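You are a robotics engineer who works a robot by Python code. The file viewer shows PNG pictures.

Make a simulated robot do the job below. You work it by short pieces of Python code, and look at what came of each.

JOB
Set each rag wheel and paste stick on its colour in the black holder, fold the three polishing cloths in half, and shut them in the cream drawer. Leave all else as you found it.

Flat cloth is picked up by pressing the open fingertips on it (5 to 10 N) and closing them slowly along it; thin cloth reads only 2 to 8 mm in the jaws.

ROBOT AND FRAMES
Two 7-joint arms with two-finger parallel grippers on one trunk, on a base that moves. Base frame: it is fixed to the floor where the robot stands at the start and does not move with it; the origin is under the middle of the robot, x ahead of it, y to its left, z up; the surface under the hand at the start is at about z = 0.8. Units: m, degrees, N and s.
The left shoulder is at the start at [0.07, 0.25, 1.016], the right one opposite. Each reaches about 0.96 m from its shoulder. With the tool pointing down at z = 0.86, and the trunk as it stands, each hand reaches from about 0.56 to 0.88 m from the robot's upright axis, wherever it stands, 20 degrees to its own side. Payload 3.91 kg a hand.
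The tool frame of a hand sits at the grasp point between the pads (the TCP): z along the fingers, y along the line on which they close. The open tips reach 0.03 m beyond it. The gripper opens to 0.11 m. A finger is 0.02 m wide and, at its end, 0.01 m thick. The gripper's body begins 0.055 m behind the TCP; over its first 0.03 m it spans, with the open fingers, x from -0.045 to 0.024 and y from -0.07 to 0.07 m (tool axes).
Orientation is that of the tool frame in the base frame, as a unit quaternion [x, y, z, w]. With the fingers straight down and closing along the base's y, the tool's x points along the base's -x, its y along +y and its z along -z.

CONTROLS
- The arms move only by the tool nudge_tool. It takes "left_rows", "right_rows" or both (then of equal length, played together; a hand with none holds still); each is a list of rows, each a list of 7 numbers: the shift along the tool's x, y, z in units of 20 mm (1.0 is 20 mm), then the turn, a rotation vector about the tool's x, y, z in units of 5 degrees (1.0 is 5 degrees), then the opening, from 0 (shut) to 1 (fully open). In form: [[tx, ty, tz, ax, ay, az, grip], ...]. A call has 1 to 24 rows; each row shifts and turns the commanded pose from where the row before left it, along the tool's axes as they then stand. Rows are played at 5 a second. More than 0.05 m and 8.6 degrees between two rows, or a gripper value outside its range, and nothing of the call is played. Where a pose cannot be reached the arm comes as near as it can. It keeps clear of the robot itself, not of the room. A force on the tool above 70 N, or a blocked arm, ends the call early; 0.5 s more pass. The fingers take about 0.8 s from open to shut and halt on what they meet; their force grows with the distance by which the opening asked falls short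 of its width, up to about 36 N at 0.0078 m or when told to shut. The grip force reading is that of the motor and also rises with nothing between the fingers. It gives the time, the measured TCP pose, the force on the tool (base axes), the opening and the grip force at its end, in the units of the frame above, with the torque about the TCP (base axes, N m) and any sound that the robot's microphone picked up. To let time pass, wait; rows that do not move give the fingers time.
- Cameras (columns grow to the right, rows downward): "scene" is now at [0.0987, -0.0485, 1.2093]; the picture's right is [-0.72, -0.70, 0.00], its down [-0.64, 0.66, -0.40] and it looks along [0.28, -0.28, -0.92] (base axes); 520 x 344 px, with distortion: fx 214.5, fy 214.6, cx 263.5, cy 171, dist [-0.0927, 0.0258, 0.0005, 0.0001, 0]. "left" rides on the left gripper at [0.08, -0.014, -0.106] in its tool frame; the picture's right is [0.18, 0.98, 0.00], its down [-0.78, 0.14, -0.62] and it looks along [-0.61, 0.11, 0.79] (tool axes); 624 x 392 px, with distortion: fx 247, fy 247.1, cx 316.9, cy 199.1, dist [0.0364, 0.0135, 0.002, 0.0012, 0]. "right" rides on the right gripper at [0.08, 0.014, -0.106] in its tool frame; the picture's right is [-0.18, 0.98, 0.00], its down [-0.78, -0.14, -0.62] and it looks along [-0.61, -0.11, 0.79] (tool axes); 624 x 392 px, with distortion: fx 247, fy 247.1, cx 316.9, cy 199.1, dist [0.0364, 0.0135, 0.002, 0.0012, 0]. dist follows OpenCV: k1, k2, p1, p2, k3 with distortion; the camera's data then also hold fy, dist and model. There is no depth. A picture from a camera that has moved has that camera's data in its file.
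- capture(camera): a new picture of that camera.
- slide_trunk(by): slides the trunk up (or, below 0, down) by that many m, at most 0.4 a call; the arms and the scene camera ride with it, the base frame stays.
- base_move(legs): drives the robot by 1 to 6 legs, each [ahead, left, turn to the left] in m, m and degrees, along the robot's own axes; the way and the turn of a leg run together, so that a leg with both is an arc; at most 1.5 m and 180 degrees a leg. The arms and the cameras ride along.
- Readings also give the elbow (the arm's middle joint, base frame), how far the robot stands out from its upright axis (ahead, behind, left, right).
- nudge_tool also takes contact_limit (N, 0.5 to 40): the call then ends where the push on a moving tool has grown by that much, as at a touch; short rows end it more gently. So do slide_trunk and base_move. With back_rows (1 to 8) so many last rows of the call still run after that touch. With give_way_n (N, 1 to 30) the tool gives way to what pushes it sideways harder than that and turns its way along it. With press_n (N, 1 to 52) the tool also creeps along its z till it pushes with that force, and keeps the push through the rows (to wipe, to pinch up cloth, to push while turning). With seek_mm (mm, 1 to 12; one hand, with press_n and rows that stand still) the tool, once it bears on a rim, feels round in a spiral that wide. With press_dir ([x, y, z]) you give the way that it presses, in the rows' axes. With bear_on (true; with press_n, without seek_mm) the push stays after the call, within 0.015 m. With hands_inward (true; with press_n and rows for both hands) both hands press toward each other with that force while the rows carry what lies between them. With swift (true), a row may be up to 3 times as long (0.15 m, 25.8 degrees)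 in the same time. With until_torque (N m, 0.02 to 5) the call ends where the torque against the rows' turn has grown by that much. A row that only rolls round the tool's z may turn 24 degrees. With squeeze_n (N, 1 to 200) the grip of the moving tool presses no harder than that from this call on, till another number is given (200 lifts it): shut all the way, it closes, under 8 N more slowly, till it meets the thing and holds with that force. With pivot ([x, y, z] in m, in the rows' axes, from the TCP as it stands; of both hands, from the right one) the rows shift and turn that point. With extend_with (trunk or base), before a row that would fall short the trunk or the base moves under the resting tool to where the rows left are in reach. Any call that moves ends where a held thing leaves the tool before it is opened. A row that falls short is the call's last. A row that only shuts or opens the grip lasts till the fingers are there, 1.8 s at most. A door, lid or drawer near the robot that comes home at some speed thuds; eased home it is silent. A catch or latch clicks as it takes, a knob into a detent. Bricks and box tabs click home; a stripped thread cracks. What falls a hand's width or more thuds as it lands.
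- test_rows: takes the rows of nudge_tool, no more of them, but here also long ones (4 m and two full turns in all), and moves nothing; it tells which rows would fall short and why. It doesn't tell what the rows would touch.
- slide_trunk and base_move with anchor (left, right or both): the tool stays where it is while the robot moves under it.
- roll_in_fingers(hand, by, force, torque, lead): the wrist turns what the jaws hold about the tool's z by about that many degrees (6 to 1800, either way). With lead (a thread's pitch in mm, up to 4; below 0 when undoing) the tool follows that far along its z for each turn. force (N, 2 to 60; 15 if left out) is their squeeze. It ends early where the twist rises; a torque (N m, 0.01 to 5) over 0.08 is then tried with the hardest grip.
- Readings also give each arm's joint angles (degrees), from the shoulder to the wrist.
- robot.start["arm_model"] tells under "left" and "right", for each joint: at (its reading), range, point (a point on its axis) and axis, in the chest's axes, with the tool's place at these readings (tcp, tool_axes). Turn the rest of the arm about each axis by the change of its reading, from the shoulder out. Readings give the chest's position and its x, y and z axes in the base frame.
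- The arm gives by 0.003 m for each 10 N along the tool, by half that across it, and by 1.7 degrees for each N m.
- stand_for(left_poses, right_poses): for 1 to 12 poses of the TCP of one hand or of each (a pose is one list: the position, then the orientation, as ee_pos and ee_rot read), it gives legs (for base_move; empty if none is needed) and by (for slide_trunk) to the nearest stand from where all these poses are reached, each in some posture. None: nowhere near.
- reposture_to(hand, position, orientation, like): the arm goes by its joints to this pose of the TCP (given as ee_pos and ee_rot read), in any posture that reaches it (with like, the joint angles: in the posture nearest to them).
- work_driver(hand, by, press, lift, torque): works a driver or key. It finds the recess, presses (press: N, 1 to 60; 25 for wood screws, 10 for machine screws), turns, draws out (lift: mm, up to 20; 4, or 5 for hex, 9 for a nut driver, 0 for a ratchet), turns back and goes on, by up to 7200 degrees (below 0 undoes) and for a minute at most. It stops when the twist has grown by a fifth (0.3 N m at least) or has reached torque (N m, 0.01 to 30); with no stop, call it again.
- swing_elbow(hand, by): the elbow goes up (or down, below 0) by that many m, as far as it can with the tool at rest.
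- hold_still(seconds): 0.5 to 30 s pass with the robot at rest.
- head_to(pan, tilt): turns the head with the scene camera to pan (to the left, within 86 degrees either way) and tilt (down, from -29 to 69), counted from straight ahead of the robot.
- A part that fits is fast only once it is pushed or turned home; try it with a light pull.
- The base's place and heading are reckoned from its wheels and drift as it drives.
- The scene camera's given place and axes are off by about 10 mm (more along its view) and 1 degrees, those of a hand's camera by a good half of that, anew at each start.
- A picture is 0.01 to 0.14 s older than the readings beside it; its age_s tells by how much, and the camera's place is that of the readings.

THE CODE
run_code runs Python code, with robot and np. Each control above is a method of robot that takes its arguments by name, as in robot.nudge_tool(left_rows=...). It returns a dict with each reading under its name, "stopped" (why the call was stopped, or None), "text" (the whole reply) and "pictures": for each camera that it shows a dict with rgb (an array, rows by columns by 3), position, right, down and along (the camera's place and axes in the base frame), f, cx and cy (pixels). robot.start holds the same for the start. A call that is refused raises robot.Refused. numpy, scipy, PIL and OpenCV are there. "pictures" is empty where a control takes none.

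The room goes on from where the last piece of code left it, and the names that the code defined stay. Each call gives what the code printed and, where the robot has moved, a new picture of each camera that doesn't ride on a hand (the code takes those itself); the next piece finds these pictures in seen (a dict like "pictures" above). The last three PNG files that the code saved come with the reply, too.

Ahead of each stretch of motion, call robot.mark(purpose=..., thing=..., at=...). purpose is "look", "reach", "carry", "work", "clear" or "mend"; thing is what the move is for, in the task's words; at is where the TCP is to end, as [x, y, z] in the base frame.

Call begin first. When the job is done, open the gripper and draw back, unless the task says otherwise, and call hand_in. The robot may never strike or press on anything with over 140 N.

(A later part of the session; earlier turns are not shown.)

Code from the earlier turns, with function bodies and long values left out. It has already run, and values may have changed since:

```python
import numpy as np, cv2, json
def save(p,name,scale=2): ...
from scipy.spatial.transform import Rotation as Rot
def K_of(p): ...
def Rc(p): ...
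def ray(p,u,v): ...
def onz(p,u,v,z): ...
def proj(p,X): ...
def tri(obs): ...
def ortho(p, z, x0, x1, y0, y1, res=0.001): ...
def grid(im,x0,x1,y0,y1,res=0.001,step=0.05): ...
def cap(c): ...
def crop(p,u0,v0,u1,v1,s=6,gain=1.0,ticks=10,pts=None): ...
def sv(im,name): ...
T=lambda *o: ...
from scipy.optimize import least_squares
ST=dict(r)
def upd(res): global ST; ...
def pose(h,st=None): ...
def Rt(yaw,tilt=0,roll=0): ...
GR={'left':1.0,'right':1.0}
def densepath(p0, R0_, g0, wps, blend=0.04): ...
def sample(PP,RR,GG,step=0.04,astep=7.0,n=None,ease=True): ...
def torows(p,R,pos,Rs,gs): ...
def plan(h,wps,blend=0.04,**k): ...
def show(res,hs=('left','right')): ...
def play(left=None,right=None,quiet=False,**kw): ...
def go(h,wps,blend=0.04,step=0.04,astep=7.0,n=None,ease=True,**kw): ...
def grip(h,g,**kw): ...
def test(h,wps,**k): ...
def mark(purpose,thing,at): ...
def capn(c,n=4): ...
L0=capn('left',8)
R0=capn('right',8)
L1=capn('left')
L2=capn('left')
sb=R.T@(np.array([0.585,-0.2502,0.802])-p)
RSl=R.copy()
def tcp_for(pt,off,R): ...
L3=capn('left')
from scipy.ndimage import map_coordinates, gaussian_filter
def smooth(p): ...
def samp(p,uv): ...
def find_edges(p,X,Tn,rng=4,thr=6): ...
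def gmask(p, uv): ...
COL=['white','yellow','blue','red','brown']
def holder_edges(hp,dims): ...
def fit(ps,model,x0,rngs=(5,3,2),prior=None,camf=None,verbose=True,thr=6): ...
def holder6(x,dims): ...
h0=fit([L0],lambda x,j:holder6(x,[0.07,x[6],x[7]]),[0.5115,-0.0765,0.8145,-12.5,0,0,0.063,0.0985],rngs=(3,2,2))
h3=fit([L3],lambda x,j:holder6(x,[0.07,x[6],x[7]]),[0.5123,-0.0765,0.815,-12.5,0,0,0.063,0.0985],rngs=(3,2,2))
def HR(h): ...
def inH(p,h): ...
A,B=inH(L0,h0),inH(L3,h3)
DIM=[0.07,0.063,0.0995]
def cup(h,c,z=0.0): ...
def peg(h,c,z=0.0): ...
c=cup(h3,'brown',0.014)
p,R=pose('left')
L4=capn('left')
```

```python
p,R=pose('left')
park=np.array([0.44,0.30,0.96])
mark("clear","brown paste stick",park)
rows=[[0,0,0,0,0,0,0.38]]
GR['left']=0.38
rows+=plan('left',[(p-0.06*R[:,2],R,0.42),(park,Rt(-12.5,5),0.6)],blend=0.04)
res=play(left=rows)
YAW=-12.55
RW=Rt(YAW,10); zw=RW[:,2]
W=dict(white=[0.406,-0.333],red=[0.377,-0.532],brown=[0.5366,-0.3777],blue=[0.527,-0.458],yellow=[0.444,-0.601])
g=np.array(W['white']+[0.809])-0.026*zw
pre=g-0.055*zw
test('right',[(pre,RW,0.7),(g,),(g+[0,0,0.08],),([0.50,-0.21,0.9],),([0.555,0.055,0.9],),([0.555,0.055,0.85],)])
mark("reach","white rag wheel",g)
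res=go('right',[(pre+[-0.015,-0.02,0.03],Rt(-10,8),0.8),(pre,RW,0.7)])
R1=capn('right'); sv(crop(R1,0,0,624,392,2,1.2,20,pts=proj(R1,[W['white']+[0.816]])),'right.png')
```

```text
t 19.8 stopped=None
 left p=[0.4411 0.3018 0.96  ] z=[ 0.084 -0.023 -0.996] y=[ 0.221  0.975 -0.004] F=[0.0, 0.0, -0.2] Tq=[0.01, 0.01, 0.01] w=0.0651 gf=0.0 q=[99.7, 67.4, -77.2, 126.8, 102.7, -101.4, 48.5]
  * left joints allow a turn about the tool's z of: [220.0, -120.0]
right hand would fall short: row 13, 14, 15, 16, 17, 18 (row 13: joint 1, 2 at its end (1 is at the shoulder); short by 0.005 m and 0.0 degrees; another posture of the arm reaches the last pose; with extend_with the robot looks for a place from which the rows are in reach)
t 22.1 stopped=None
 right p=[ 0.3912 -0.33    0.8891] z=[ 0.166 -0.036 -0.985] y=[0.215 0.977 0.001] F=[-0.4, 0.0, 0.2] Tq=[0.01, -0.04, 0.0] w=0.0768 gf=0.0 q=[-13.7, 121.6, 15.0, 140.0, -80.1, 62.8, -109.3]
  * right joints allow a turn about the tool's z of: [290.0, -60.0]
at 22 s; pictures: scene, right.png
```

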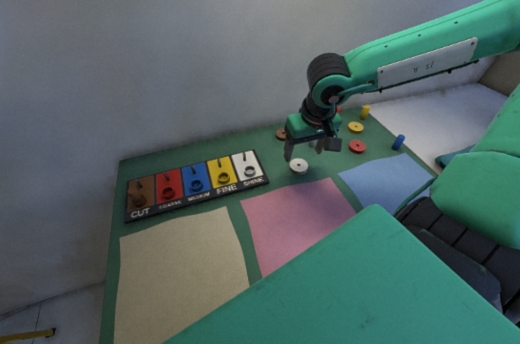

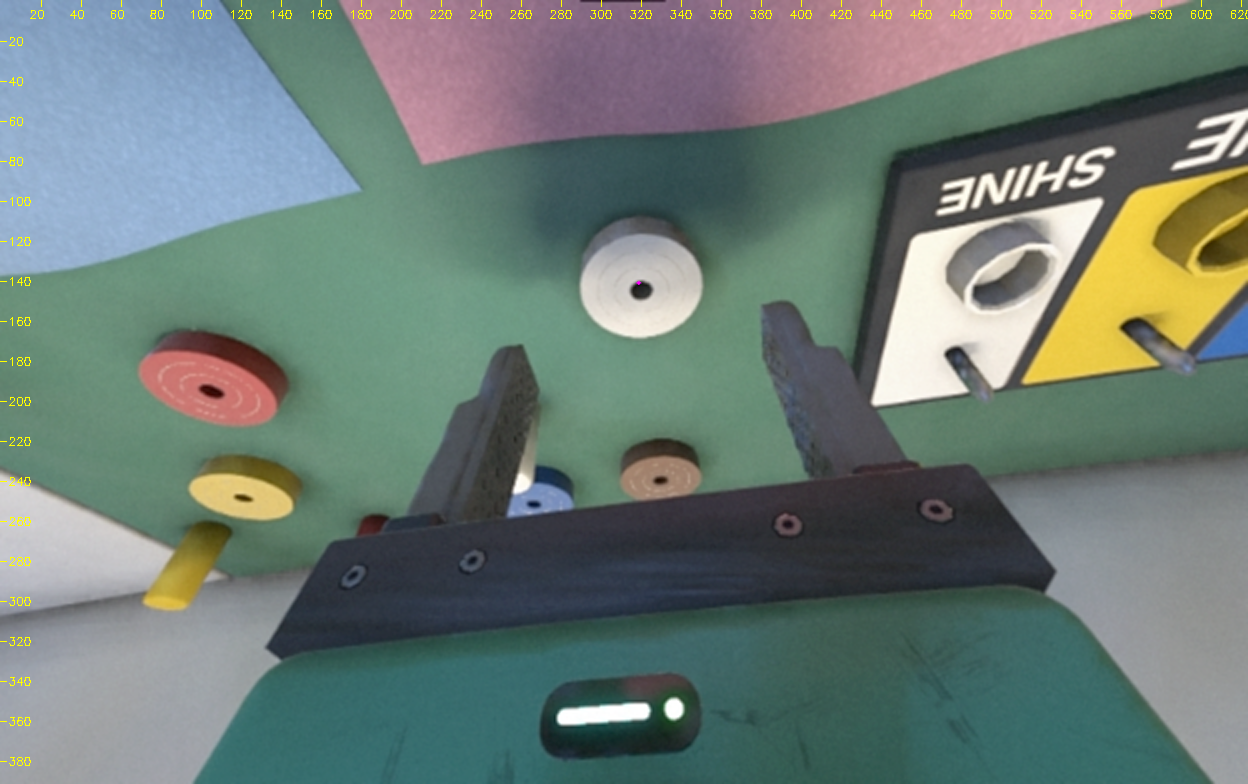

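```python
AM=robot.start['arm_model']
def chest(st=None):
    st=st or ST
    return np.array(st['chest position']),np.array(st['chest axes']).T
def fk(h,q,ch=None,links=False):
    m=AM[h]; cp,cR=ch or chest()
    R=np.eye(3);t=np.zeros(3);pts=[]
    for i in range(7):
        a=np.array(m['axis'][i]);a=a/np.linalg.norm(a);pt=np.array(m['point'][i])
        pts.append(R@pt+t)
        Ri=Rot.from_rotvec(a*np.radians(q[i]-m['at'][i])).as_matrix()
        t=t+R@(pt-Ri@pt);R=R@Ri
    p=cp+cR@(R@np.array(m['tcp'])+t); Q=cR@R@np.array(m['tool_axes']).T
    U,_,Vt=np.linalg.svd(Q);Q=U@Vt
    return (p,Q,np.array(pts)@cR.T+cp) if links else (p,Q)
for h in('left','right'):
    p,Q,l=fk(h,ST[h+'_joint angles'],links=True); print(p,pose(h)[0],np.degrees(Rot.from_matrix(Q.T@pose(h)[1]).magnitude()),l[3],ST[h+'_elbow'])
def ik(h,p,R,q0,ch=None,w=1e-4,ez=None,margin=3):
    rg=np.array(AM[h]['range'])
    def f(q):
        a,Q,l=fk(h,q,ch,True)
        r=[(a-p)*1000,Rot.from_matrix(Q.T@R).as_rotvec()*200,(q-q0)*w*100]
        if ez is not None: r.append([(l[3][2]-ez)*100])
        return np.concatenate(r)
    q0=np.array(q0,float)
    s=least_squares(f,np.clip(q0,rg[:,0]+margin+.01,rg[:,1]-margin-.01),bounds=(rg[:,0]+margin,rg[:,1]-margin))
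    return s.x,np.linalg.norm(s.fun[:6])
qn=[90,50,80,110,-90,90,-90]
for P in ([0.39,-0.33,0.95],[0.49,-0.215,0.95],[0.555,0.055,0.85],[0.37,-0.53,0.835],[0.31,-0.64,0.857],[0.49,-0.68,0.857]):
    for q0 in ([90,50,80,110,-90,90,-90],[90,50,-80,110,90,90,-90],[90,50,-80,110,-90,-90,90],[90,50,80,110,90,-90,90]):
        q,e=ik('right',np.array(P),RW,q0)
        if e<1: print(P,q.round(0),fk('right',q,links=True)[2][3])
```

```text
[0.438  0.3033 0.9608] [0.4409 0.302  0.9599] 0.20538529178975656 [0.2382 0.6137 1.0485] [0.238, 0.6122, 1.0491]
[ 0.3886 -0.3287  0.8913] [ 0.3912 -0.33    0.8891] 0.2450603973053746 [ 0.1393 -0.5858  1.2204] [0.14, -0.588, 1.2191]
[0.39, -0.33, 0.95] [ -17.  112.   33.  137.  -74.   81. -111.] [ 0.1322 -0.6157  1.1628]
[0.39, -0.33, 0.95] [  91.   76.  -67.  137.   99. -104.   74.] [ 0.1847 -0.6317  1.0276]
[0.39, -0.33, 0.95] [-17. 112.  33. 137. 106. -81.  69.] [ 0.1322 -0.6157  1.1628]
[0.49, -0.215, 0.95] [ 83.  48. -61. 122. -92. 112. -96.] [ 0.3518 -0.5315  0.9912]
[0.49, -0.215, 0.95] [  83.   48.  -61.  122.   88. -112.   84.] [ 0.3518 -0.5316  0.9912]
[0.49, -0.215, 0.95] [  83.   48.  -61.  122.   88. -112.   84.] [ 0.3518 -0.5316  0.9912]
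[0.555, 0.055, 0.85] [  73.    7.  -67.   95. -117.  112.  -90.] [ 0.4538 -0.2775  0.9061]
[0.555, 0.055, 0.85] [  73.    7.  -67.   95.   63. -112.   90.] [ 0.4538 -0.2776  0.9061]
[0.555, 0.055, 0.85] [  73.    7.  -67.   95.   63. -112.   90.] [ 0.4538 -0.2776  0.9061]
[0.37, -0.53, 0.835] [ -18.   61.   40.  126. -109.  112. -152.] [ 0.027  -0.6038  0.8371]
[0.37, -0.53, 0.835] [ -8. 144. -37. 126. 131. -22.  11.] [ 0.1307 -0.4923  1.328 ]
[0.37, -0.53, 0.835] [ 97. 105. -95. 126.  84. -84.  34.] [-0.0135 -0.6398  1.0055]
[0.37, -0.53, 0.835] [ -18.   61.   40.  126.   71. -112.   28.] [ 0.027  -0.6038  0.8371]
[0.31, -0.64, 0.857] [ -50.   61.   72.  117. -101.  104. -169.] [-0.0625 -0.6077  0.8996]
[0.31, -0.64, 0.857] [ 12. 137. -54. 117. 131. -36.  -7.] [ 0.0235 -0.5327  1.2944]
[0.31, -0.64, 0.857] [ 114.  117. -100.  117.   84.  -96.   12.] [-0.0794 -0.6134  0.9473]
[0.31, -0.64, 0.857] [ -36.   58.   65.  117.   74. -112.    9.] [-0.0378 -0.5977  0.853 ]
[0.49, -0.68, 0.857] [   7.   82.    5.   89. -100.   93. -169.] [ 0.0963 -0.6448  0.9673]
[0.49, -0.68, 0.857] [-18. 129. -23.  89. 138. -45.  -6.] [ 0.1644 -0.5646  1.243 ]
[0.49, -0.68, 0.857] [ 87.  90. -83.  89.  88. -84.  12.] [ 0.0888 -0.6482  1.0186]
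[0.49, -0.68, 0.857] [  17.   66.   14.   89.   63. -109.    5.] [ 0.1341 -0.6164  0.8726]
at 22 s; pictures: none, as the robot has not moved
```

```python
qa,e=ik('right',np.array([0.395,-0.331,0.91]),RW,ST['right_joint angles']);print(qa,e)
for ez in(1.03,1.08,1.12):
    qb,e=ik('right',np.array([0.494,-0.216,0.91]),RW,[100,50,-80,122,-85,95,-100],ez=ez);print(qb,e)
    for s in np.linspace(0,1,7):
        p,Q,l=fk('right',qa+(qb-qa)*s,links=True); print('  ',p,Q[:,2],l[3])
sv(crop(R1,220,90,440,220,6,1.5,10),'right.png')
sv(crop(R0,200,120,440,220,5,1.8,10),'left.png')
sv(crop(R1,420,70,624,220,6,1.3,10),'scene.png')
```

```text
[ -11.8135  121.644    16.1781  138.2248  -76.6091   64.8144 -111.8538] 0.00027971297055849153
[ 91.9747  51.6512 -78.6158 123.2259 -91.8451  98.9879 -96.6848] 0.0002936277115164674
   [ 0.395 -0.331  0.91 ] [ 0.1695 -0.0377 -0.9848] [ 0.1325 -0.5854  1.2232]
   [ 0.3953 -0.383   0.9113] [ 0.2065  0.0231 -0.9782] [ 0.0766 -0.6238  1.1552]
   [ 0.4014 -0.3956  0.8937] [ 0.2112  0.1241 -0.9695] [ 0.0672 -0.6447  1.0731]
   [ 0.4212 -0.3711  0.8753] [ 0.1859  0.2159 -0.9586] [ 0.1046 -0.647   1.0024]
   [ 0.4487 -0.3213  0.8706] [ 0.1427  0.242  -0.9597] [ 0.1763 -0.6309  0.9651]
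   [ 0.4741 -0.2639  0.8832] [ 0.1211  0.1604 -0.9796] [ 0.2608 -0.5977  0.9742]
   [ 0.494 -0.216  0.91 ] [ 0.1695 -0.0377 -0.9848] [ 0.3331 -0.5498  1.03  ]
[104.1885  52.205  -92.994  123.2259 -88.1266  90.8894 -96.6868] 0.0004584910428839055
   [ 0.395 -0.331  0.91 ] [ 0.1695 -0.0377 -0.9848] [ 0.1325 -0.5854  1.2232]
   [ 0.3947 -0.3832  0.9106] [ 0.2126  0.0438 -0.9761] [ 0.0717 -0.6239  1.1552]
   [ 0.4022 -0.3908  0.8917] [ 0.2229  0.1691 -0.9601] [ 0.0629 -0.6447  1.0723]
   [ 0.424  -0.3586  0.8741] [ 0.1954  0.2769 -0.9408] [ 0.1051 -0.647   1.005 ]
   [ 0.4512 -0.3034  0.8717] [ 0.1436  0.3014 -0.9426] [ 0.1811 -0.6311  0.9786]
   [ 0.4743 -0.2486  0.8846] [ 0.1174  0.1978 -0.9732] [ 0.2635 -0.5986  1.0049]
   [ 0.494 -0.216  0.91 ] [ 0.1695 -0.0377 -0.9848] [ 0.323  -0.552   1.0799]
[ 113.89     51.2813 -104.4405  123.226   -85.1187   84.3808  -97.0708] 0.0009495240201734936
   [ 0.395 -0.331  0.91 ] [ 0.1695 -0.0377 -0.9848] [ 0.1325 -0.5854  1.2232]
   [ 0.3944 -0.3827  0.9096] [ 0.2179  0.0646 -0.9738] [ 0.0681 -0.6245  1.1536]
   [ 0.4034 -0.3848  0.8894] [ 0.2322  0.2126 -0.9492] [ 0.0611 -0.6452  1.0687]
   [ 0.427  -0.3447  0.8729] [ 0.2002  0.3336 -0.9212] [ 0.1088 -0.6466  1.0041]
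   [ 0.4533 -0.2844  0.8724] [ 0.1389  0.3542 -0.9248] [ 0.1891 -0.6294  0.9875]
   [ 0.4739 -0.233   0.8852] [ 0.1103  0.229  -0.9671] [ 0.2687 -0.5956  1.0293]
   [ 0.494 -0.216  0.91 ] [ 0.1695 -0.0377 -0.9848] [ 0.3144 -0.548   1.1199]
at 22 s; pictures: right.png, left.png, scene.png
```

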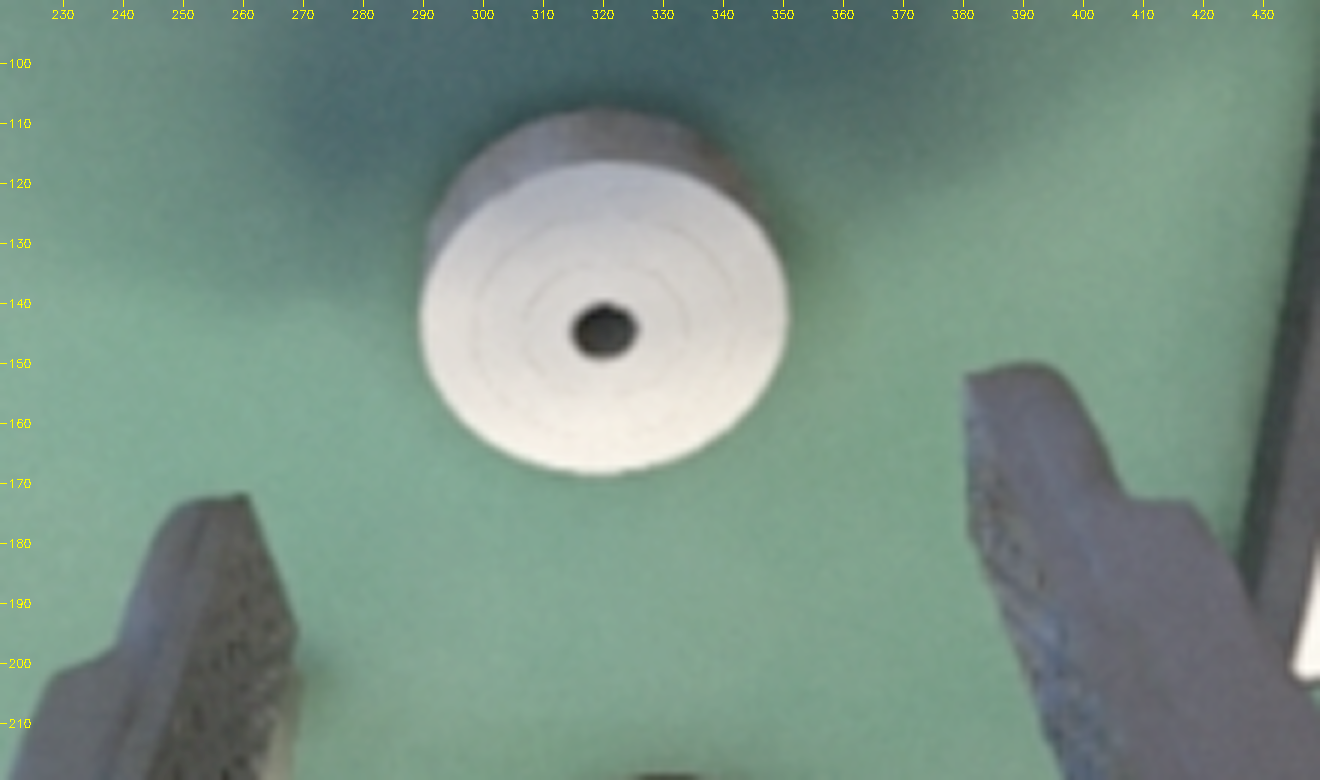

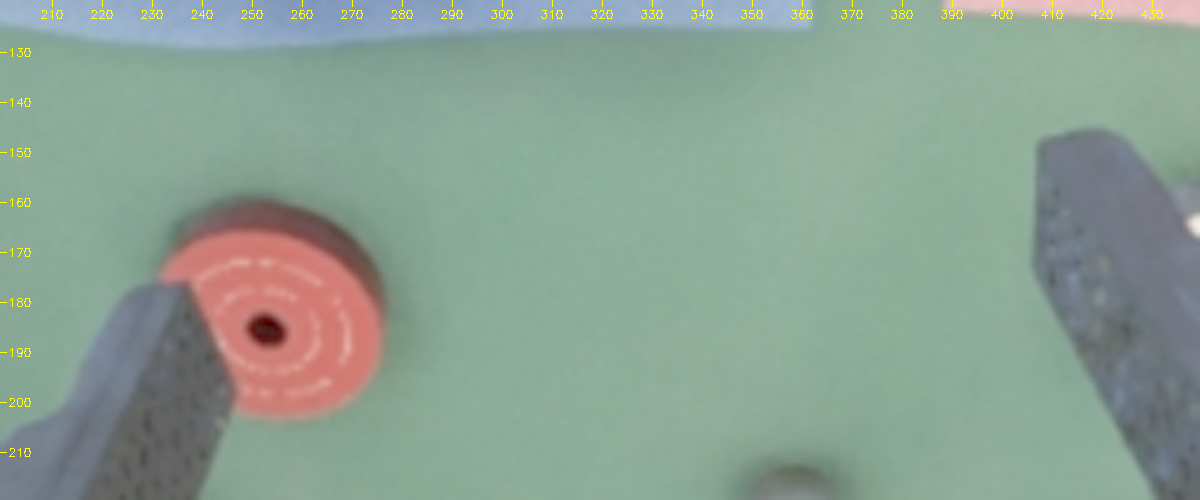

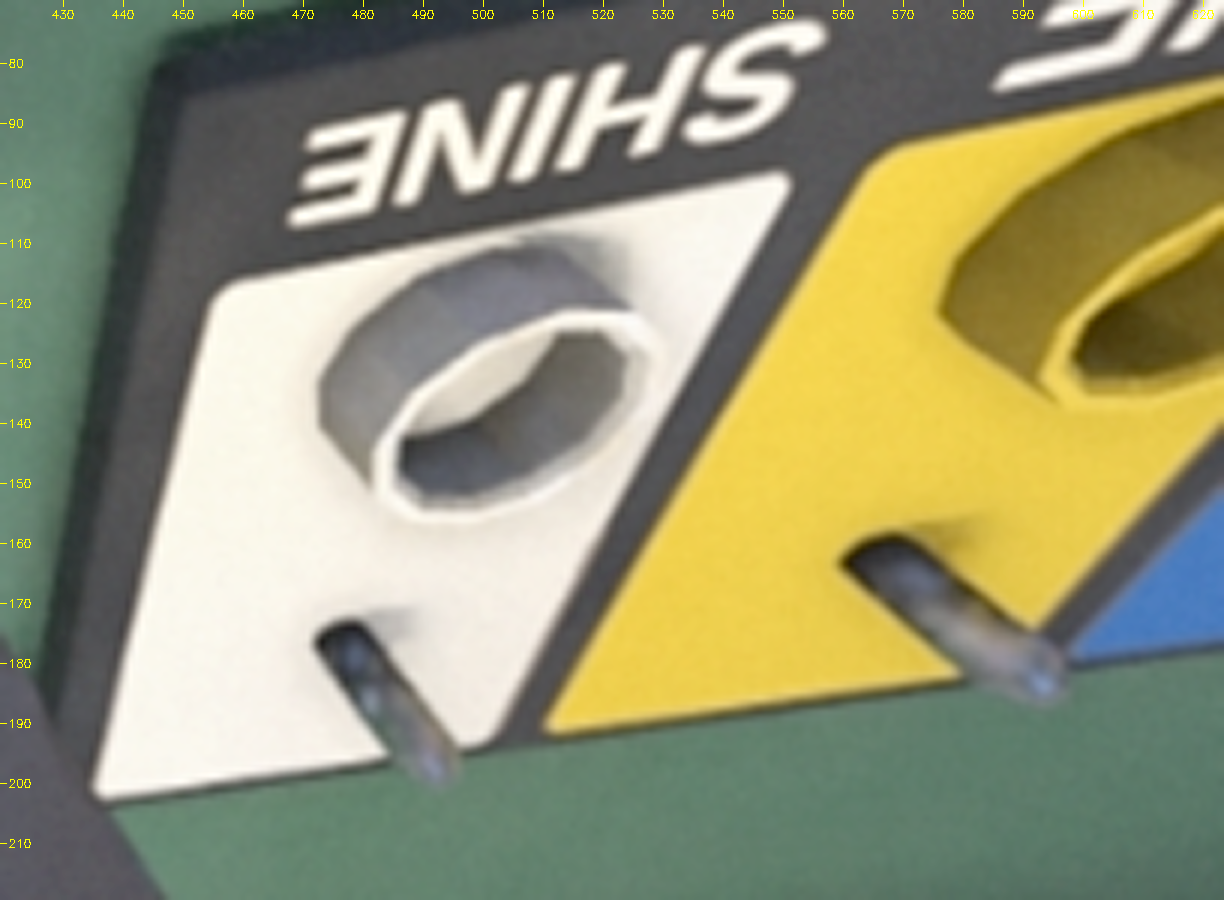

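```python
NOM={}
for h,p in(('left',L0),('right',R0)):
    s=1 if h=='right' else -1
    NOM[h]=(p['tR'].T@(p['position']-p['tp']),p['tR'].T@Rc(p))
CAL={'left':np.zeros(6),'right':np.zeros(6)}
def corr(p,d=None):
    h=p['cam']; d=CAL[h] if d is None else d
    if 'raw' in p: p=p['raw']
    q=dict(p); q['raw']=p; smooth(p); q['sm']=p['sm']; q.pop('mask',None)
    R=Rc(p); tR=R@NOM[h][1].T
    q['position']=p['position']+tR@d[:3]/1000
    R2=tR@Rot.from_rotvec(np.radians(d[3:])).as_matrix()@NOM[h][1]
    q['right'],q['down'],q['along']=R2.T
    q['tR']=tR; q['tp']=p['position']-tR@NOM[h][0]
    return q
def tips(p): return p['tp']+np.array([[sx*0.01,sy*p['gw']/2,0.03] for sy in(-1,1) for sx in(1,-1)])@p['tR'].T
TIP=[(R0,[(237.5,175.7),(247,198),(407,147.5),(406,173)]),(R1,[(261,171.7),(269.3,194.5),(380.3,151.7),(381,178)])]
HC=lambda i,a,b:[a*DIM[2]/2,(i-2)*0.07+b*DIM[1]/2,0]
HO=[(R0,HC(0,-1,-1),(543,183)),(R0,HC(0,-1,1),(609,184.5)),(R0,HC(1,1,-1),(555.5,249.5)),(R0,HC(1,1,1),(610,252)),
    (R1,HC(0,-1,-1),(455.3,116.7)),(R1,HC(0,-1,1),(553,97.5)),(R1,HC(0,1,-1),(434.5,203.3)),(R1,HC(0,1,1),(501.5,193.5)),(R1,HC(1,1,-1),(509,192.3)),(R1,HC(1,-1,-1),(565.5,94.5))]
PT=[[(R0,(252.7,185.5)),(R1,(105.5,195.2))],[(R0,(362,125.3)),(R1,(180.5,94.8))],[(R0,(388.3,122)),(R1,(210.7,82))]]
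def f(x):
    d=x[:6];h=np.r_[x[6:10],0,0];r=[]
    for p,uv in TIP:
        q=corr(p,d); r+=list(((proj(q,tips(q))-uv)*np.array([[1],[.4],[1],[.4]])).ravel())
    for p,X,uv in HO: r+=list(proj(corr(p,d),h[:3]+HR(h)@X)[0]-uv)
    for k,o in enumerate(PT):
        for p,uv in o: r+=list(proj(corr(p,d),x[10+3*k:13+3*k])[0]-uv)
    return np.r_[r,d[:3]/6,d[3:]/0.6]
s=least_squares(f,np.r_[np.zeros(6),0.512,-0.077,0.815,-12.5,0.377,-0.532,0.817,0.333,-0.412,0.804,0.333,-0.387,0.804],x_scale='jac')
print(s.x); print(s.fun.round(1))
CAL['right']=s.x[:6].copy()
for z in(0.812,0.815,0.818): print(onz(corr(R1),320.2,144.6,z))
def circ(c,r,n=40,a0=0,a1=360):
    a=np.radians(np.linspace(a0,a1,n,endpoint=(a1-a0)<360)); return np.array(c)+r*np.stack([np.cos(a),np.sin(a),0*a],1),np.stack([-np.sin(a),np.cos(a),0*a],1)
def cat(*m): return np.concatenate([a for a,b in m]),np.concatenate([b for a,b in m])
zt_=s.x[12]
c0=onz(corr(R1),320.2,144.6,zt_)
xw=fit([corr(R1)],lambda x,j:cat(circ([x[0],x[1],zt_],x[2]),circ([x[0],x[1],zt_],x[3],16),circ([x[0],x[1],zt_-x[4]],x[2],10,130,210)),[c0[0],c0[1],0.025,0.0045,0.013],rngs=(3,2,2))
```

```text
[  6.8596  -0.063   -3.4492  -0.0621   0.2963   0.7326   0.5106  -0.0745   0.8114 -12.1975   0.374   -0.5392   0.8114   0.3312  -0.4124   0.7999
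   0.3327  -0.3868   0.7994]
[-0.   0.3  0.5  0.5  0.3 -0.9  0.1  0.4  0.4  0.2  0.5  0.5 -0.7 -0.2 -0.1  0.1  0.1  0.2  0.9  0.  -0.5 -0.9  0.3 -0.9 -0.2  0.5  0.2  0.2 -0.1
 -0.7 -0.4 -0.2  0.  -0.  -0.1  0.7  0.   1.6 -0.3 -1.2 -0.1  1.2 -0.1 -0.8 -0.1  1.  -0.1 -0.7  1.1 -0.  -0.6 -0.1  0.5  1.2]
[ 0.4052 -0.3337  0.812 ]
[ 0.4032 -0.333   0.815 ]
[ 0.4012 -0.3323  0.818 ]
fit [ 0.4059 -0.3339  0.0252  0.0043  0.0133] n 66 med res 0.07
at 22 s; pictures: none, as the robot has not moved
```

```python
g=np.array([0.4059,-0.3339,0.805])-0.027*zw
res=go('right',[(g,RW,0.58)],step=0.022)
R2a=capn('right')
res=grip('right',0.0,squeeze_n=14)
R2=capn('right')
sv(crop(R2,200,90,460,260,5,1.4,10,pts=proj(corr(R2),np.r_[tips(corr(R2)),[[0.4059,-0.3339,0.8114]]])),'right.png')
```

```text
t 23.3 stopped=None
 right p=[ 0.4017 -0.3333  0.8328] z=[ 0.168 -0.042 -0.985] y=[ 0.216  0.976 -0.005] F=[-1.0, -0.5, 2.5] Tq=[-0.06, 0.02, -0.02] w=0.0651 gf=0.0 q=[-24.5, 122.8, 14.0, 139.3, -90.9, 56.2, -104.0]
  * right joints allow a turn about the tool's z of: [270.0, -60.0]
t 24.6 stopped=None
 right p=[ 0.4019 -0.333   0.8328] z=[ 0.172 -0.043 -0.984] y=[ 0.222  0.975 -0.004] F=[-0.6, -2.0, 2.7] Tq=[0.04, -0.04, 0.0] w=0.0491 gf=11.9 q=[-24.5, 122.9, 14.0, 139.4, -91.2, 56.2, -103.2]
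  * left_mean force: [0.06, -0.13, -0.16]
  * right_mean force: [-0.91, -1.79, 3.01]
  * right joints allow a turn about the tool's z of: [270.0, -60.0]
at 25 s; pictures: scene, right.png
```

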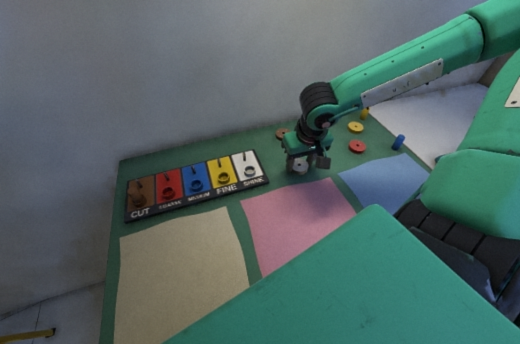

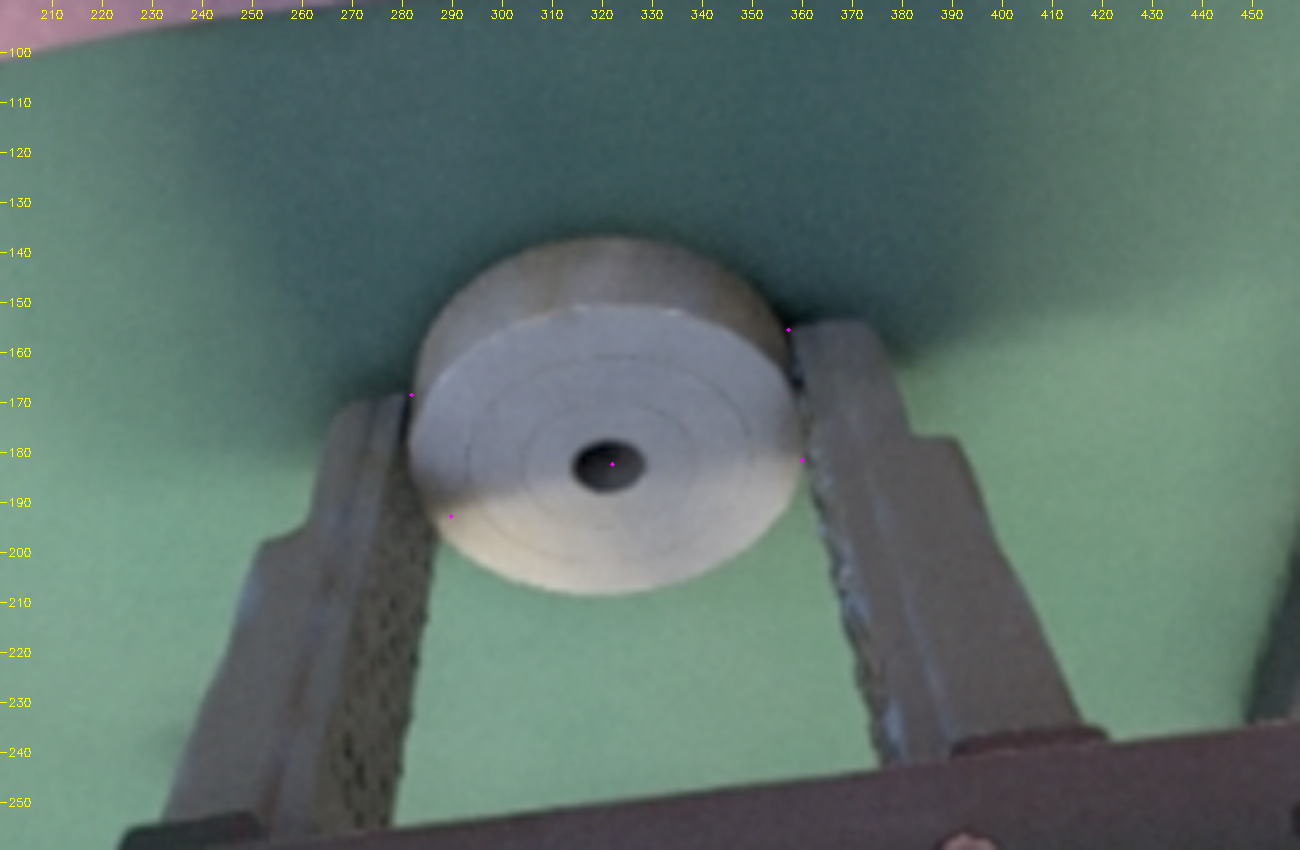

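```python
xw=fit([corr(R1),corr(R2a)],lambda x,j:cat(circ(x[:3],x[3]),circ(x[:3],x[4],16),circ([x[0],x[1],x[2]-x[5]],x[3],10,130,210)),[0.4059,-0.3339,0.8114,0.0252,0.0043,0.013],rngs=(3,2,2))
p,R=pose('right')
mark("carry","white rag wheel",[0.494,-0.216,0.85])
res=go('right',[(p+[-0.005,0,0.105],RW)])
if res['right_grip_width']>0.045:
    tgt=np.array([0.493,-0.215,0.915])
    qb,e=ik('right',tgt,RW,[100,50,-80,122,-85,95,-100],ez=1.08)
    res=upd(robot.reposture_to(hand='right',position=tgt.tolist(),orientation=Rot.from_matrix(RW).as_quat().tolist(),like=qb.tolist()))
    show(res,['right'])
R3=capn('right'); sv(crop(R3,0,0,624,392,2,1.2,20),'right.png')
```

```text
fit [ 0.4054 -0.3333  0.8122  0.0252  0.0042  0.0129] n 130 med res 0.31
t 25.9 stopped=None
 right p=[ 0.397  -0.3331  0.9372] z=[ 0.173 -0.033 -0.984] y=[0.215 0.977 0.005] F=[-0.4, 0.0, -0.1] Tq=[0.02, -0.05, -0.01] w=0.0491 gf=11.2 q=[-7.8, 121.4, 17.5, 137.0, -71.9, 68.1, -114.4]
  * right joints allow a turn about the tool's z of: [300.0, -60.0]
Traceback (most recent call last):
  File "code22", line 9, in <module>
    res=upd(robot.reposture_to(hand='right',position=tgt.tolist(),orientation=Rot.from_matrix(RW).as_quat().tolist(),like=qb.tolist()))
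            ~~~~~~~~~~~~~~~~~~^^^^^^^^^^^^^^^^^^^^^^^^^^^^^^^^^^^^^^^^^^^^^^^^^^^^^^^^^^^^^^^^^^^^^^^^^^^^^^^^^^^^^^^^^^^^^^^^^^^^^^^^
Refused: it found no way there; nothing moved
at 26 s; pictures: scene
```

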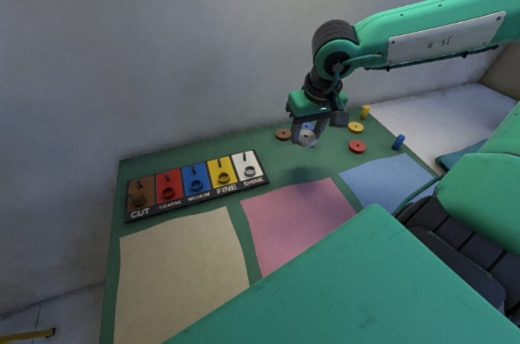

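```python
print(qb)
test('right',[([0.493,-0.215,0.915],RW),([0.493,-0.215,0.85],)])
test('right',[([0.51,-0.147,0.915],RW),([0.51,-0.147,0.85],)])
qa=np.array(ST['right_joint angles'])
for tgt in([0.493,-0.215,0.915],[0.493,-0.215,0.94],[0.47,-0.25,0.94]):
  for ez in(0.98,1.03,1.08):
    qb,e=ik('right',np.array(tgt),RW,[100,50,-80,122,-85,95,-100],ez=ez)
    PP=np.array([fk('right',qa+(qb-qa)*s)[0] for s in np.linspace(0,1,11)])
    print(tgt,ez,qb.round(0),round(e,2),PP[:,2].min().round(3))
```

```text
[104.1577  52.0607 -92.0222 123.2115 -87.6178  91.6753 -96.531 ]
every row is in reach
every row is in reach
[0.493, -0.215, 0.915] 0.98 [ 81.  49. -64. 123. -95. 108. -97.] 0.0 0.883
[0.493, -0.215, 0.915] 1.03 [ 92.  51. -78. 123. -91. 100. -96.] 0.0 0.885
[0.493, -0.215, 0.915] 1.08 [104.  52. -92. 123. -88.  92. -97.] 0.0 0.886
[0.493, -0.215, 0.94] 0.98 [ 81.  47. -60. 122. -93. 112. -97.] 0.02 0.897
[0.493, -0.215, 0.94] 1.03 [ 92.  50. -73. 122. -89. 104. -97.] 0.0 0.898
[0.493, -0.215, 0.94] 1.08 [104.  52. -87. 122. -86.  95. -97.] 0.0 0.899
[0.47, -0.25, 0.94] 0.98 [ 79.  54. -57. 126. -91. 112. -99.] 0.0 0.904
[0.47, -0.25, 0.94] 1.03 [ 92.  57. -72. 126. -88. 103. -99.] 0.0 0.905
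[0.47, -0.25, 0.94] 1.08 [ 106.   58.  -89.  126.  -84.   95. -100.] 0.0 0.904
at 26 s; pictures: scene
```

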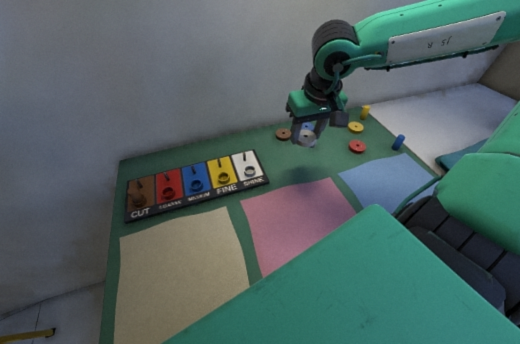

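```python
done=False
for tgt,ez in(([0.493,-0.215,0.915],1.03),([0.493,-0.215,0.915],0.99),([0.485,-0.225,0.925],1.02)):
    qb,e=ik('right',np.array(tgt),RW,[100,50,-80,122,-85,95,-100],ez=ez)
    try:
        res=upd(robot.reposture_to(hand='right',position=list(tgt),orientation=Rot.from_matrix(RW).as_quat().tolist(),like=qb.tolist()))
        show(res,['right']); done=True; break
    except robot.Refused as ex: print(tgt,ez,ex)
if done:
    R3=capn('right'); sv(crop(R3,0,0,624,392,2,1.2,20),'right.png')
```

```text
[0.493, -0.215, 0.915] 1.03 it found no way there; nothing moved
[0.493, -0.215, 0.915] 0.99 it found no way there; nothing moved
[0.485, -0.225, 0.925] 1.02 it found no way there; nothing moved
at 26 s; pictures: scene
```

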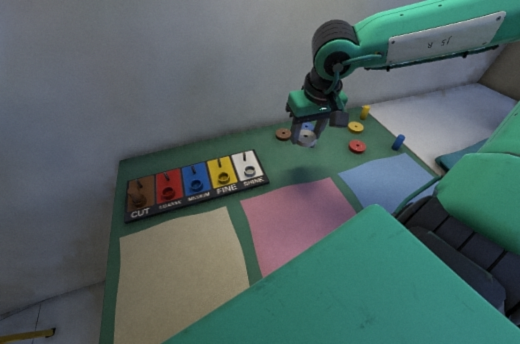

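```python
WR=0.0252;WT=0.013
def wheel_model(x,j=0,tilt=False,side=(125,215)):
    X,Tn=cat(circ([0,0,0],WR,48),circ([0,0,0],0.0043,16),circ([0,0,-WT],WR,12,*side))
    R=Rot.from_euler('xy',x[3:5],degrees=True).as_matrix() if len(x)>3 else np.eye(3)
    return X@R.T+x[:3],Tn@R.T
def nomask(p):
    p=dict(p); p['mask']=np.zeros(p['rgb'].shape[:2],np.uint8); return p
q=corr(R2); xw=fit([q],wheel_model,[0.4056,-0.3336,0.8118],rngs=(3,2,2))
wo=q['tR'].T@(xw-q['tp']); print('wheel top centre in tool',wo)
HRt=np.r_[0.5106,-0.0745,0.8122,-12.4,0,0]   # holder as the right hand sees it
pg=peg(HRt,'white'); print(pg)
RW1=q['tR'].copy()
res=go('right',[(tcp_for(pg+[-0.01,-0.015,0.085],wo,RW1),RW1),(tcp_for(pg+[0,0,0.03+WT+0.010],wo,RW1),)],blend=0.04)
R3=capn('right'); q=corr(R3)
sv(crop(R3,160,40,624,260,3,1.2,20,pts=proj(q,holder6(HRt,DIM)[0])),'right.png')
```

```text
fit [ 0.4052 -0.3342  0.8123] n 55 med res 0.14
wheel top centre in tool [ 0.     -0.0004  0.0209]
[ 0.4978 -0.215   0.8122]
t 27.6 stopped=None
 right p=[ 0.4933 -0.2139  0.885 ] z=[ 0.172 -0.043 -0.984] y=[ 0.22   0.976 -0.004] F=[-0.2, 0.0, -0.1] Tq=[0.02, -0.02, 0.0] w=0.0491 gf=11.7 q=[-44.3, 139.0, 45.1, 124.6, -78.3, 62.4, -97.4]
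  * right joints allow a turn about the tool's z of: [270.0, -70.0]
at 28 s; pictures: scene, right.png
```

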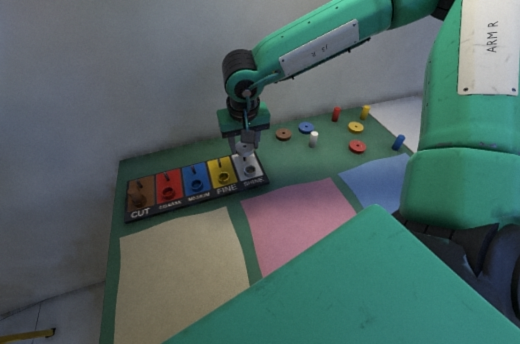

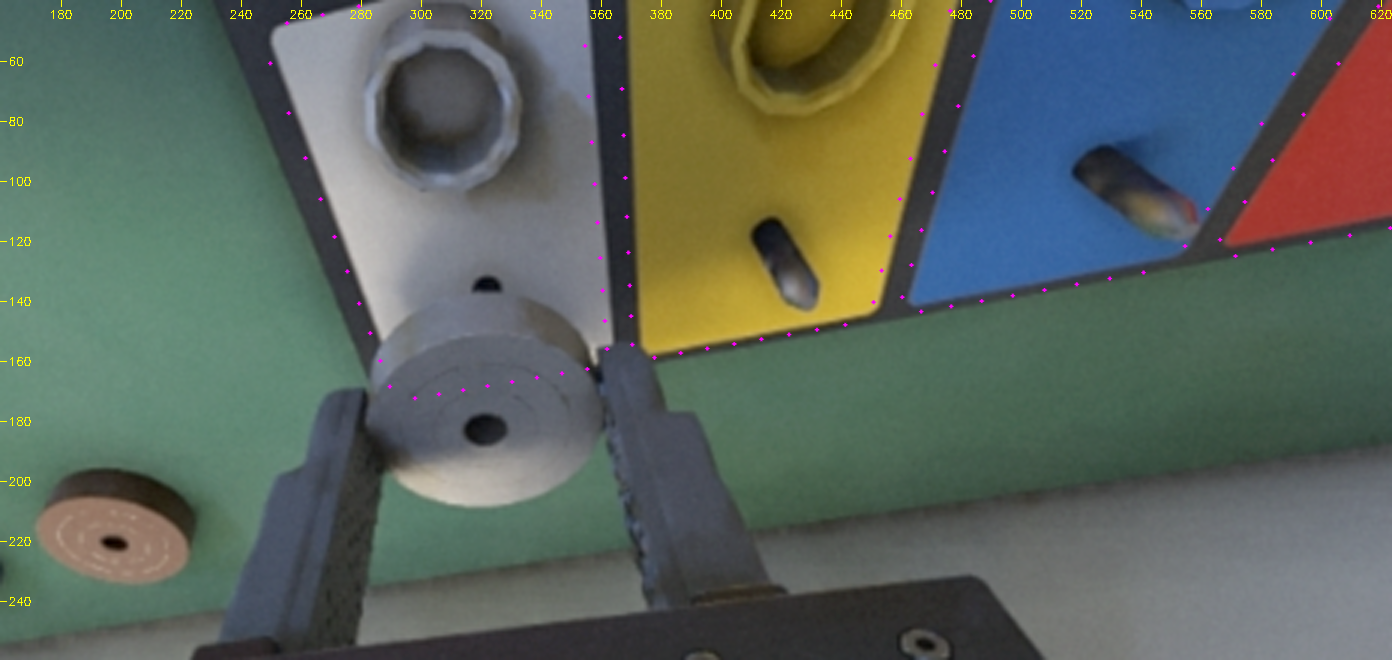

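```python
WR=0.0251
def fit_holder(q,h0,extra_mask=None):
    # coarse search then edge fit
    X,Tn=holder6(h0,DIM); best=None
    s=smooth(q); gm=np.sqrt(sum(cv2.Sobel(s[...,k],cv2.CV_64F,1,0)**2+cv2.Sobel(s[...,k],cv2.CV_64F,0,1)**2 for k in range(3)))
    gm=np.minimum(gm,120)
    uv0=proj(q,X); H,W_=gm.shape
    ok=(uv0[:,0]>8)&(uv0[:,0]<W_-9)&(uv0[:,1]>8)&(uv0[:,1]<H-9)&~gmask(q,uv0)
    for dx in np.arange(-0.005,0.0051,0.001):
        for dy in np.arange(-0.004,0.0041,0.001):
            for dz in(-0.002,0,0.002):
                uv=proj(q,X[ok]+[dx,dy,dz]); sc=map_coordinates(gm,[uv[:,1],uv[:,0]],order=1).mean()
                if best is None or sc>best[0]: best=(sc,dx,dy,dz)
    h=np.array(h0,float); h[:3]+=best[1:]
    return fit([q],lambda x,j:holder6(x,DIM),h,rngs=(3,2,2))
def addmask(q,X):
    q=dict(q); gmask(q,np.zeros((1,2))); m=q['mask'].copy()
    m2=np.zeros_like(m); cv2.fillConvexPoly(m2,cv2.convexHull(proj(q,X).astype(np.int32)),1)
    q['mask']=m|cv2.dilate(m2,np.ones((9,9),np.uint8)); return q
def measure_wheel(p,c,wo,h0):
    q=corr(p)
    xw=fit([q],wheel_model,q['tp']+q['tR']@wo,rngs=(4,2,2))
    xw5=fit([q],wheel_model,np.r_[xw,0,0],rngs=(2,2))
    h=fit_holder(addmask(q,wheel_model(xw)[0]),h0)
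    d=peg(h,c,0.03)-(xw-[0,0,WT])
    print('peg tip - wheel bottom (mm)',(d*1000).round(1))
    sv(crop(p,220,70,440,230,5,1.4,10,pts=proj(q,np.r_[holder6(h,DIM)[0],wheel_model(xw)[0],circ(peg(h,c),0.0035,8)[0]])),'right.png')
    return xw,h,d
xw,h,d=measure_wheel(R3,'white',wo,HRt)
```

```text
fit [ 0.4969 -0.215   0.865 ] n 50 med res 0.19
fit [ 0.4964 -0.2147  0.8658 -1.216   1.4738] n 49 med res 0.17
fit [  0.5096  -0.0724   0.8111 -11.8426   0.0502  -0.2778] n 84 med res 0.06
peg tip - wheel bottom (mm) [  1.3   2.2 -10.2]
at 28 s; pictures: right.png
```

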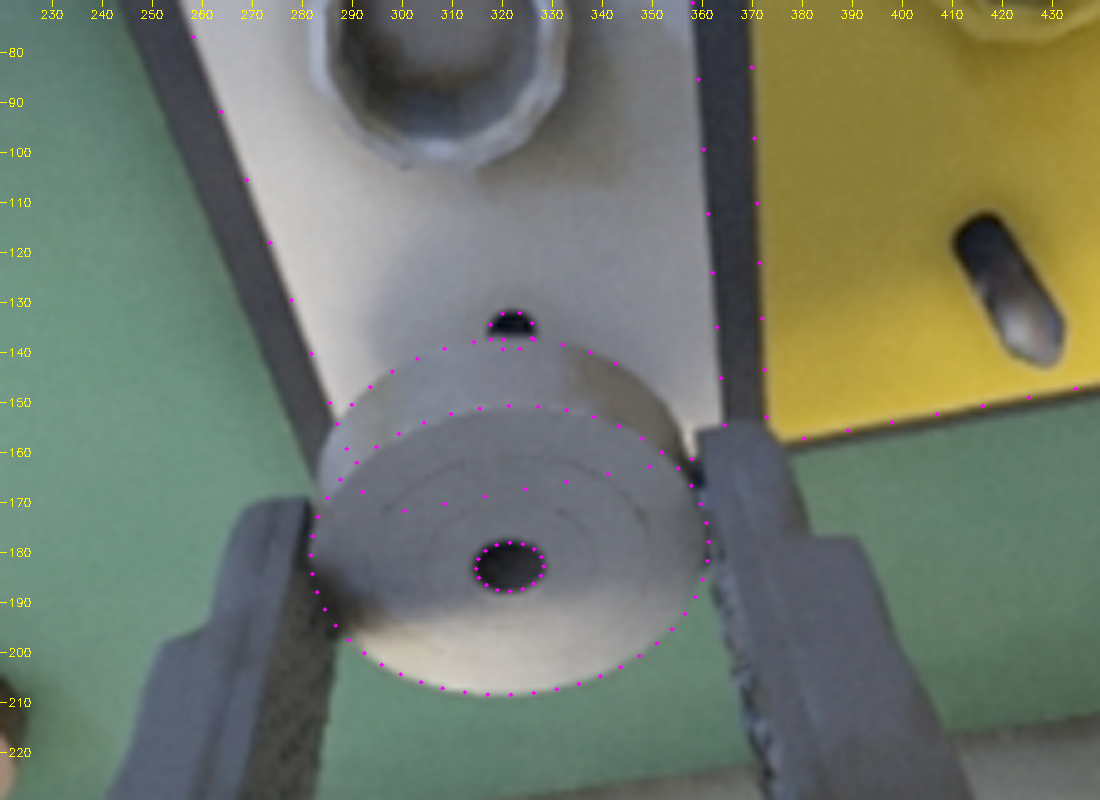

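```python
def lower(h,d,depth,lim=5,gap=0.003,step=0.005):
    p,R=pose(h)
    a=p+[d[0],d[1],min(d[2]+gap,0)]; b=p+d-[0,0,depth]
    res=go(h,[(a,R),(b,)],blend=0.002,step=step,ease=False,contact_limit=lim)
    p2,_=pose(h); print('left to go (mm)',((b-p2)*1000).round(1)); return b-p2
rem=lower('right',d,0.0305)
R4=capn('right'); sv(crop(R4,220,70,440,230,5,1.4,10),'right.png')
```

```text
t 29.7 stopped=None
 right p=[ 0.495  -0.212   0.8457] z=[ 0.17  -0.043 -0.985] y=[ 0.22   0.976 -0.005] F=[-0.4, 0.6, 2.1] Tq=[0.06, -0.05, 0.01] w=0.0491 gf=11.9 q=[-48.1, 140.6, 42.6, 124.9, -83.4, 58.3, -94.1]
  * right joints allow a turn about the tool's z of: [260.0, -80.0]
left to go (mm) [-0.4  0.3 -1.4]
at 30 s; pictures: scene, right.png
```

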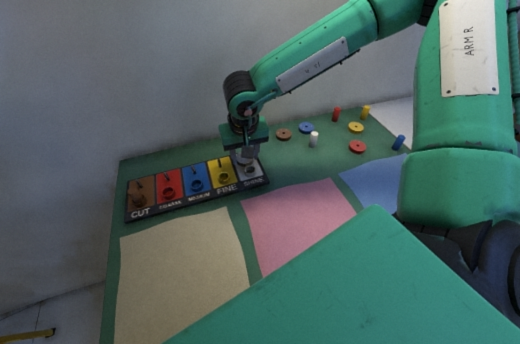

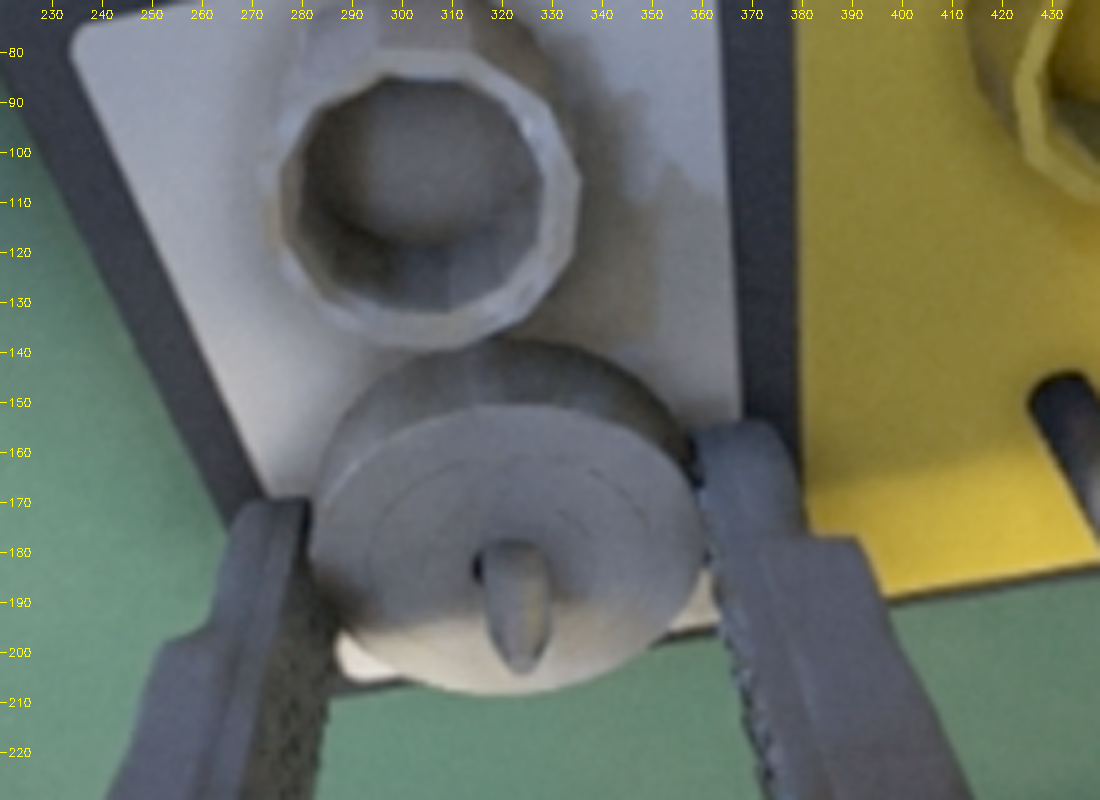

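```python
HRt=np.r_[h[:4],0,0]
W['red']=[0.374,-0.539]
def leave_to(h,g_open,wps,purpose_thing,up=0.062,**k):
    # open a little, rise, and flow on to the next place
    p,R=pose(h)
    rows=[[0,0,0,0,0,0,g_open]]; GR[h]=g_open
    rows+=plan(h,[(p+[0,0,up]+np.array([-0.004,0.001,0]),R,g_open)]+wps,**k)
    return play(**{h:rows})
g=np.array(W['red']+[0.808])-0.027*zw
pre=g-0.055*zw
p,R=pose('right')
mark("clear","white rag wheel",p+[0,0,0.06])
res=grip('right',0.55)
mark("reach","red rag wheel",g)
res=go('right',[(p+[-0.004,0,0.075],R,0.55),(pre+[0.0,0.02,0.03],RW,0.65),(pre,RW,0.65)],blend=0.04)
R5=capn('right'); sv(crop(R5,0,0,624,392,2,1.2,20,pts=proj(corr(R5),[W['red']+[0.812]])),'right.png')
print(ST['right_elbow'])
```

```text
t 30.5 stopped=None
 right p=[ 0.4947 -0.2117  0.8455] z=[ 0.17  -0.043 -0.985] y=[ 0.22   0.976 -0.005] F=[-0.8, 1.1, 2.0] Tq=[-0.02, 0.01, -0.03] w=0.0601 gf=0.1 q=[-48.1, 140.7, 42.6, 124.9, -83.4, 58.3, -94.0]
  * left_mean force: [0.15, 0.0, -0.27]
  * right_mean force: [0.04, 0.89, 2.06]
  * right joints allow a turn about the tool's z of: [260.0, -80.0]
t 33.4 stopped=None
 right p=[ 0.3593 -0.5363  0.8886] z=[ 0.17  -0.041 -0.985] y=[ 0.222  0.975 -0.002] F=[-0.2, 0.1, 0.2] Tq=[0.0, -0.02, 0.0] w=0.0714 gf=0.1 q=[-35.8, 70.4, 58.7, 126.7, -96.8, 107.9, -147.7]
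  * right joints allow a turn about the tool's z of: [320.0, -20.0]
  * the right forearm leant on something, up to 16 N
[0.0092, -0.6332, 0.913]
at 33 s; pictures: scene, right.png
```

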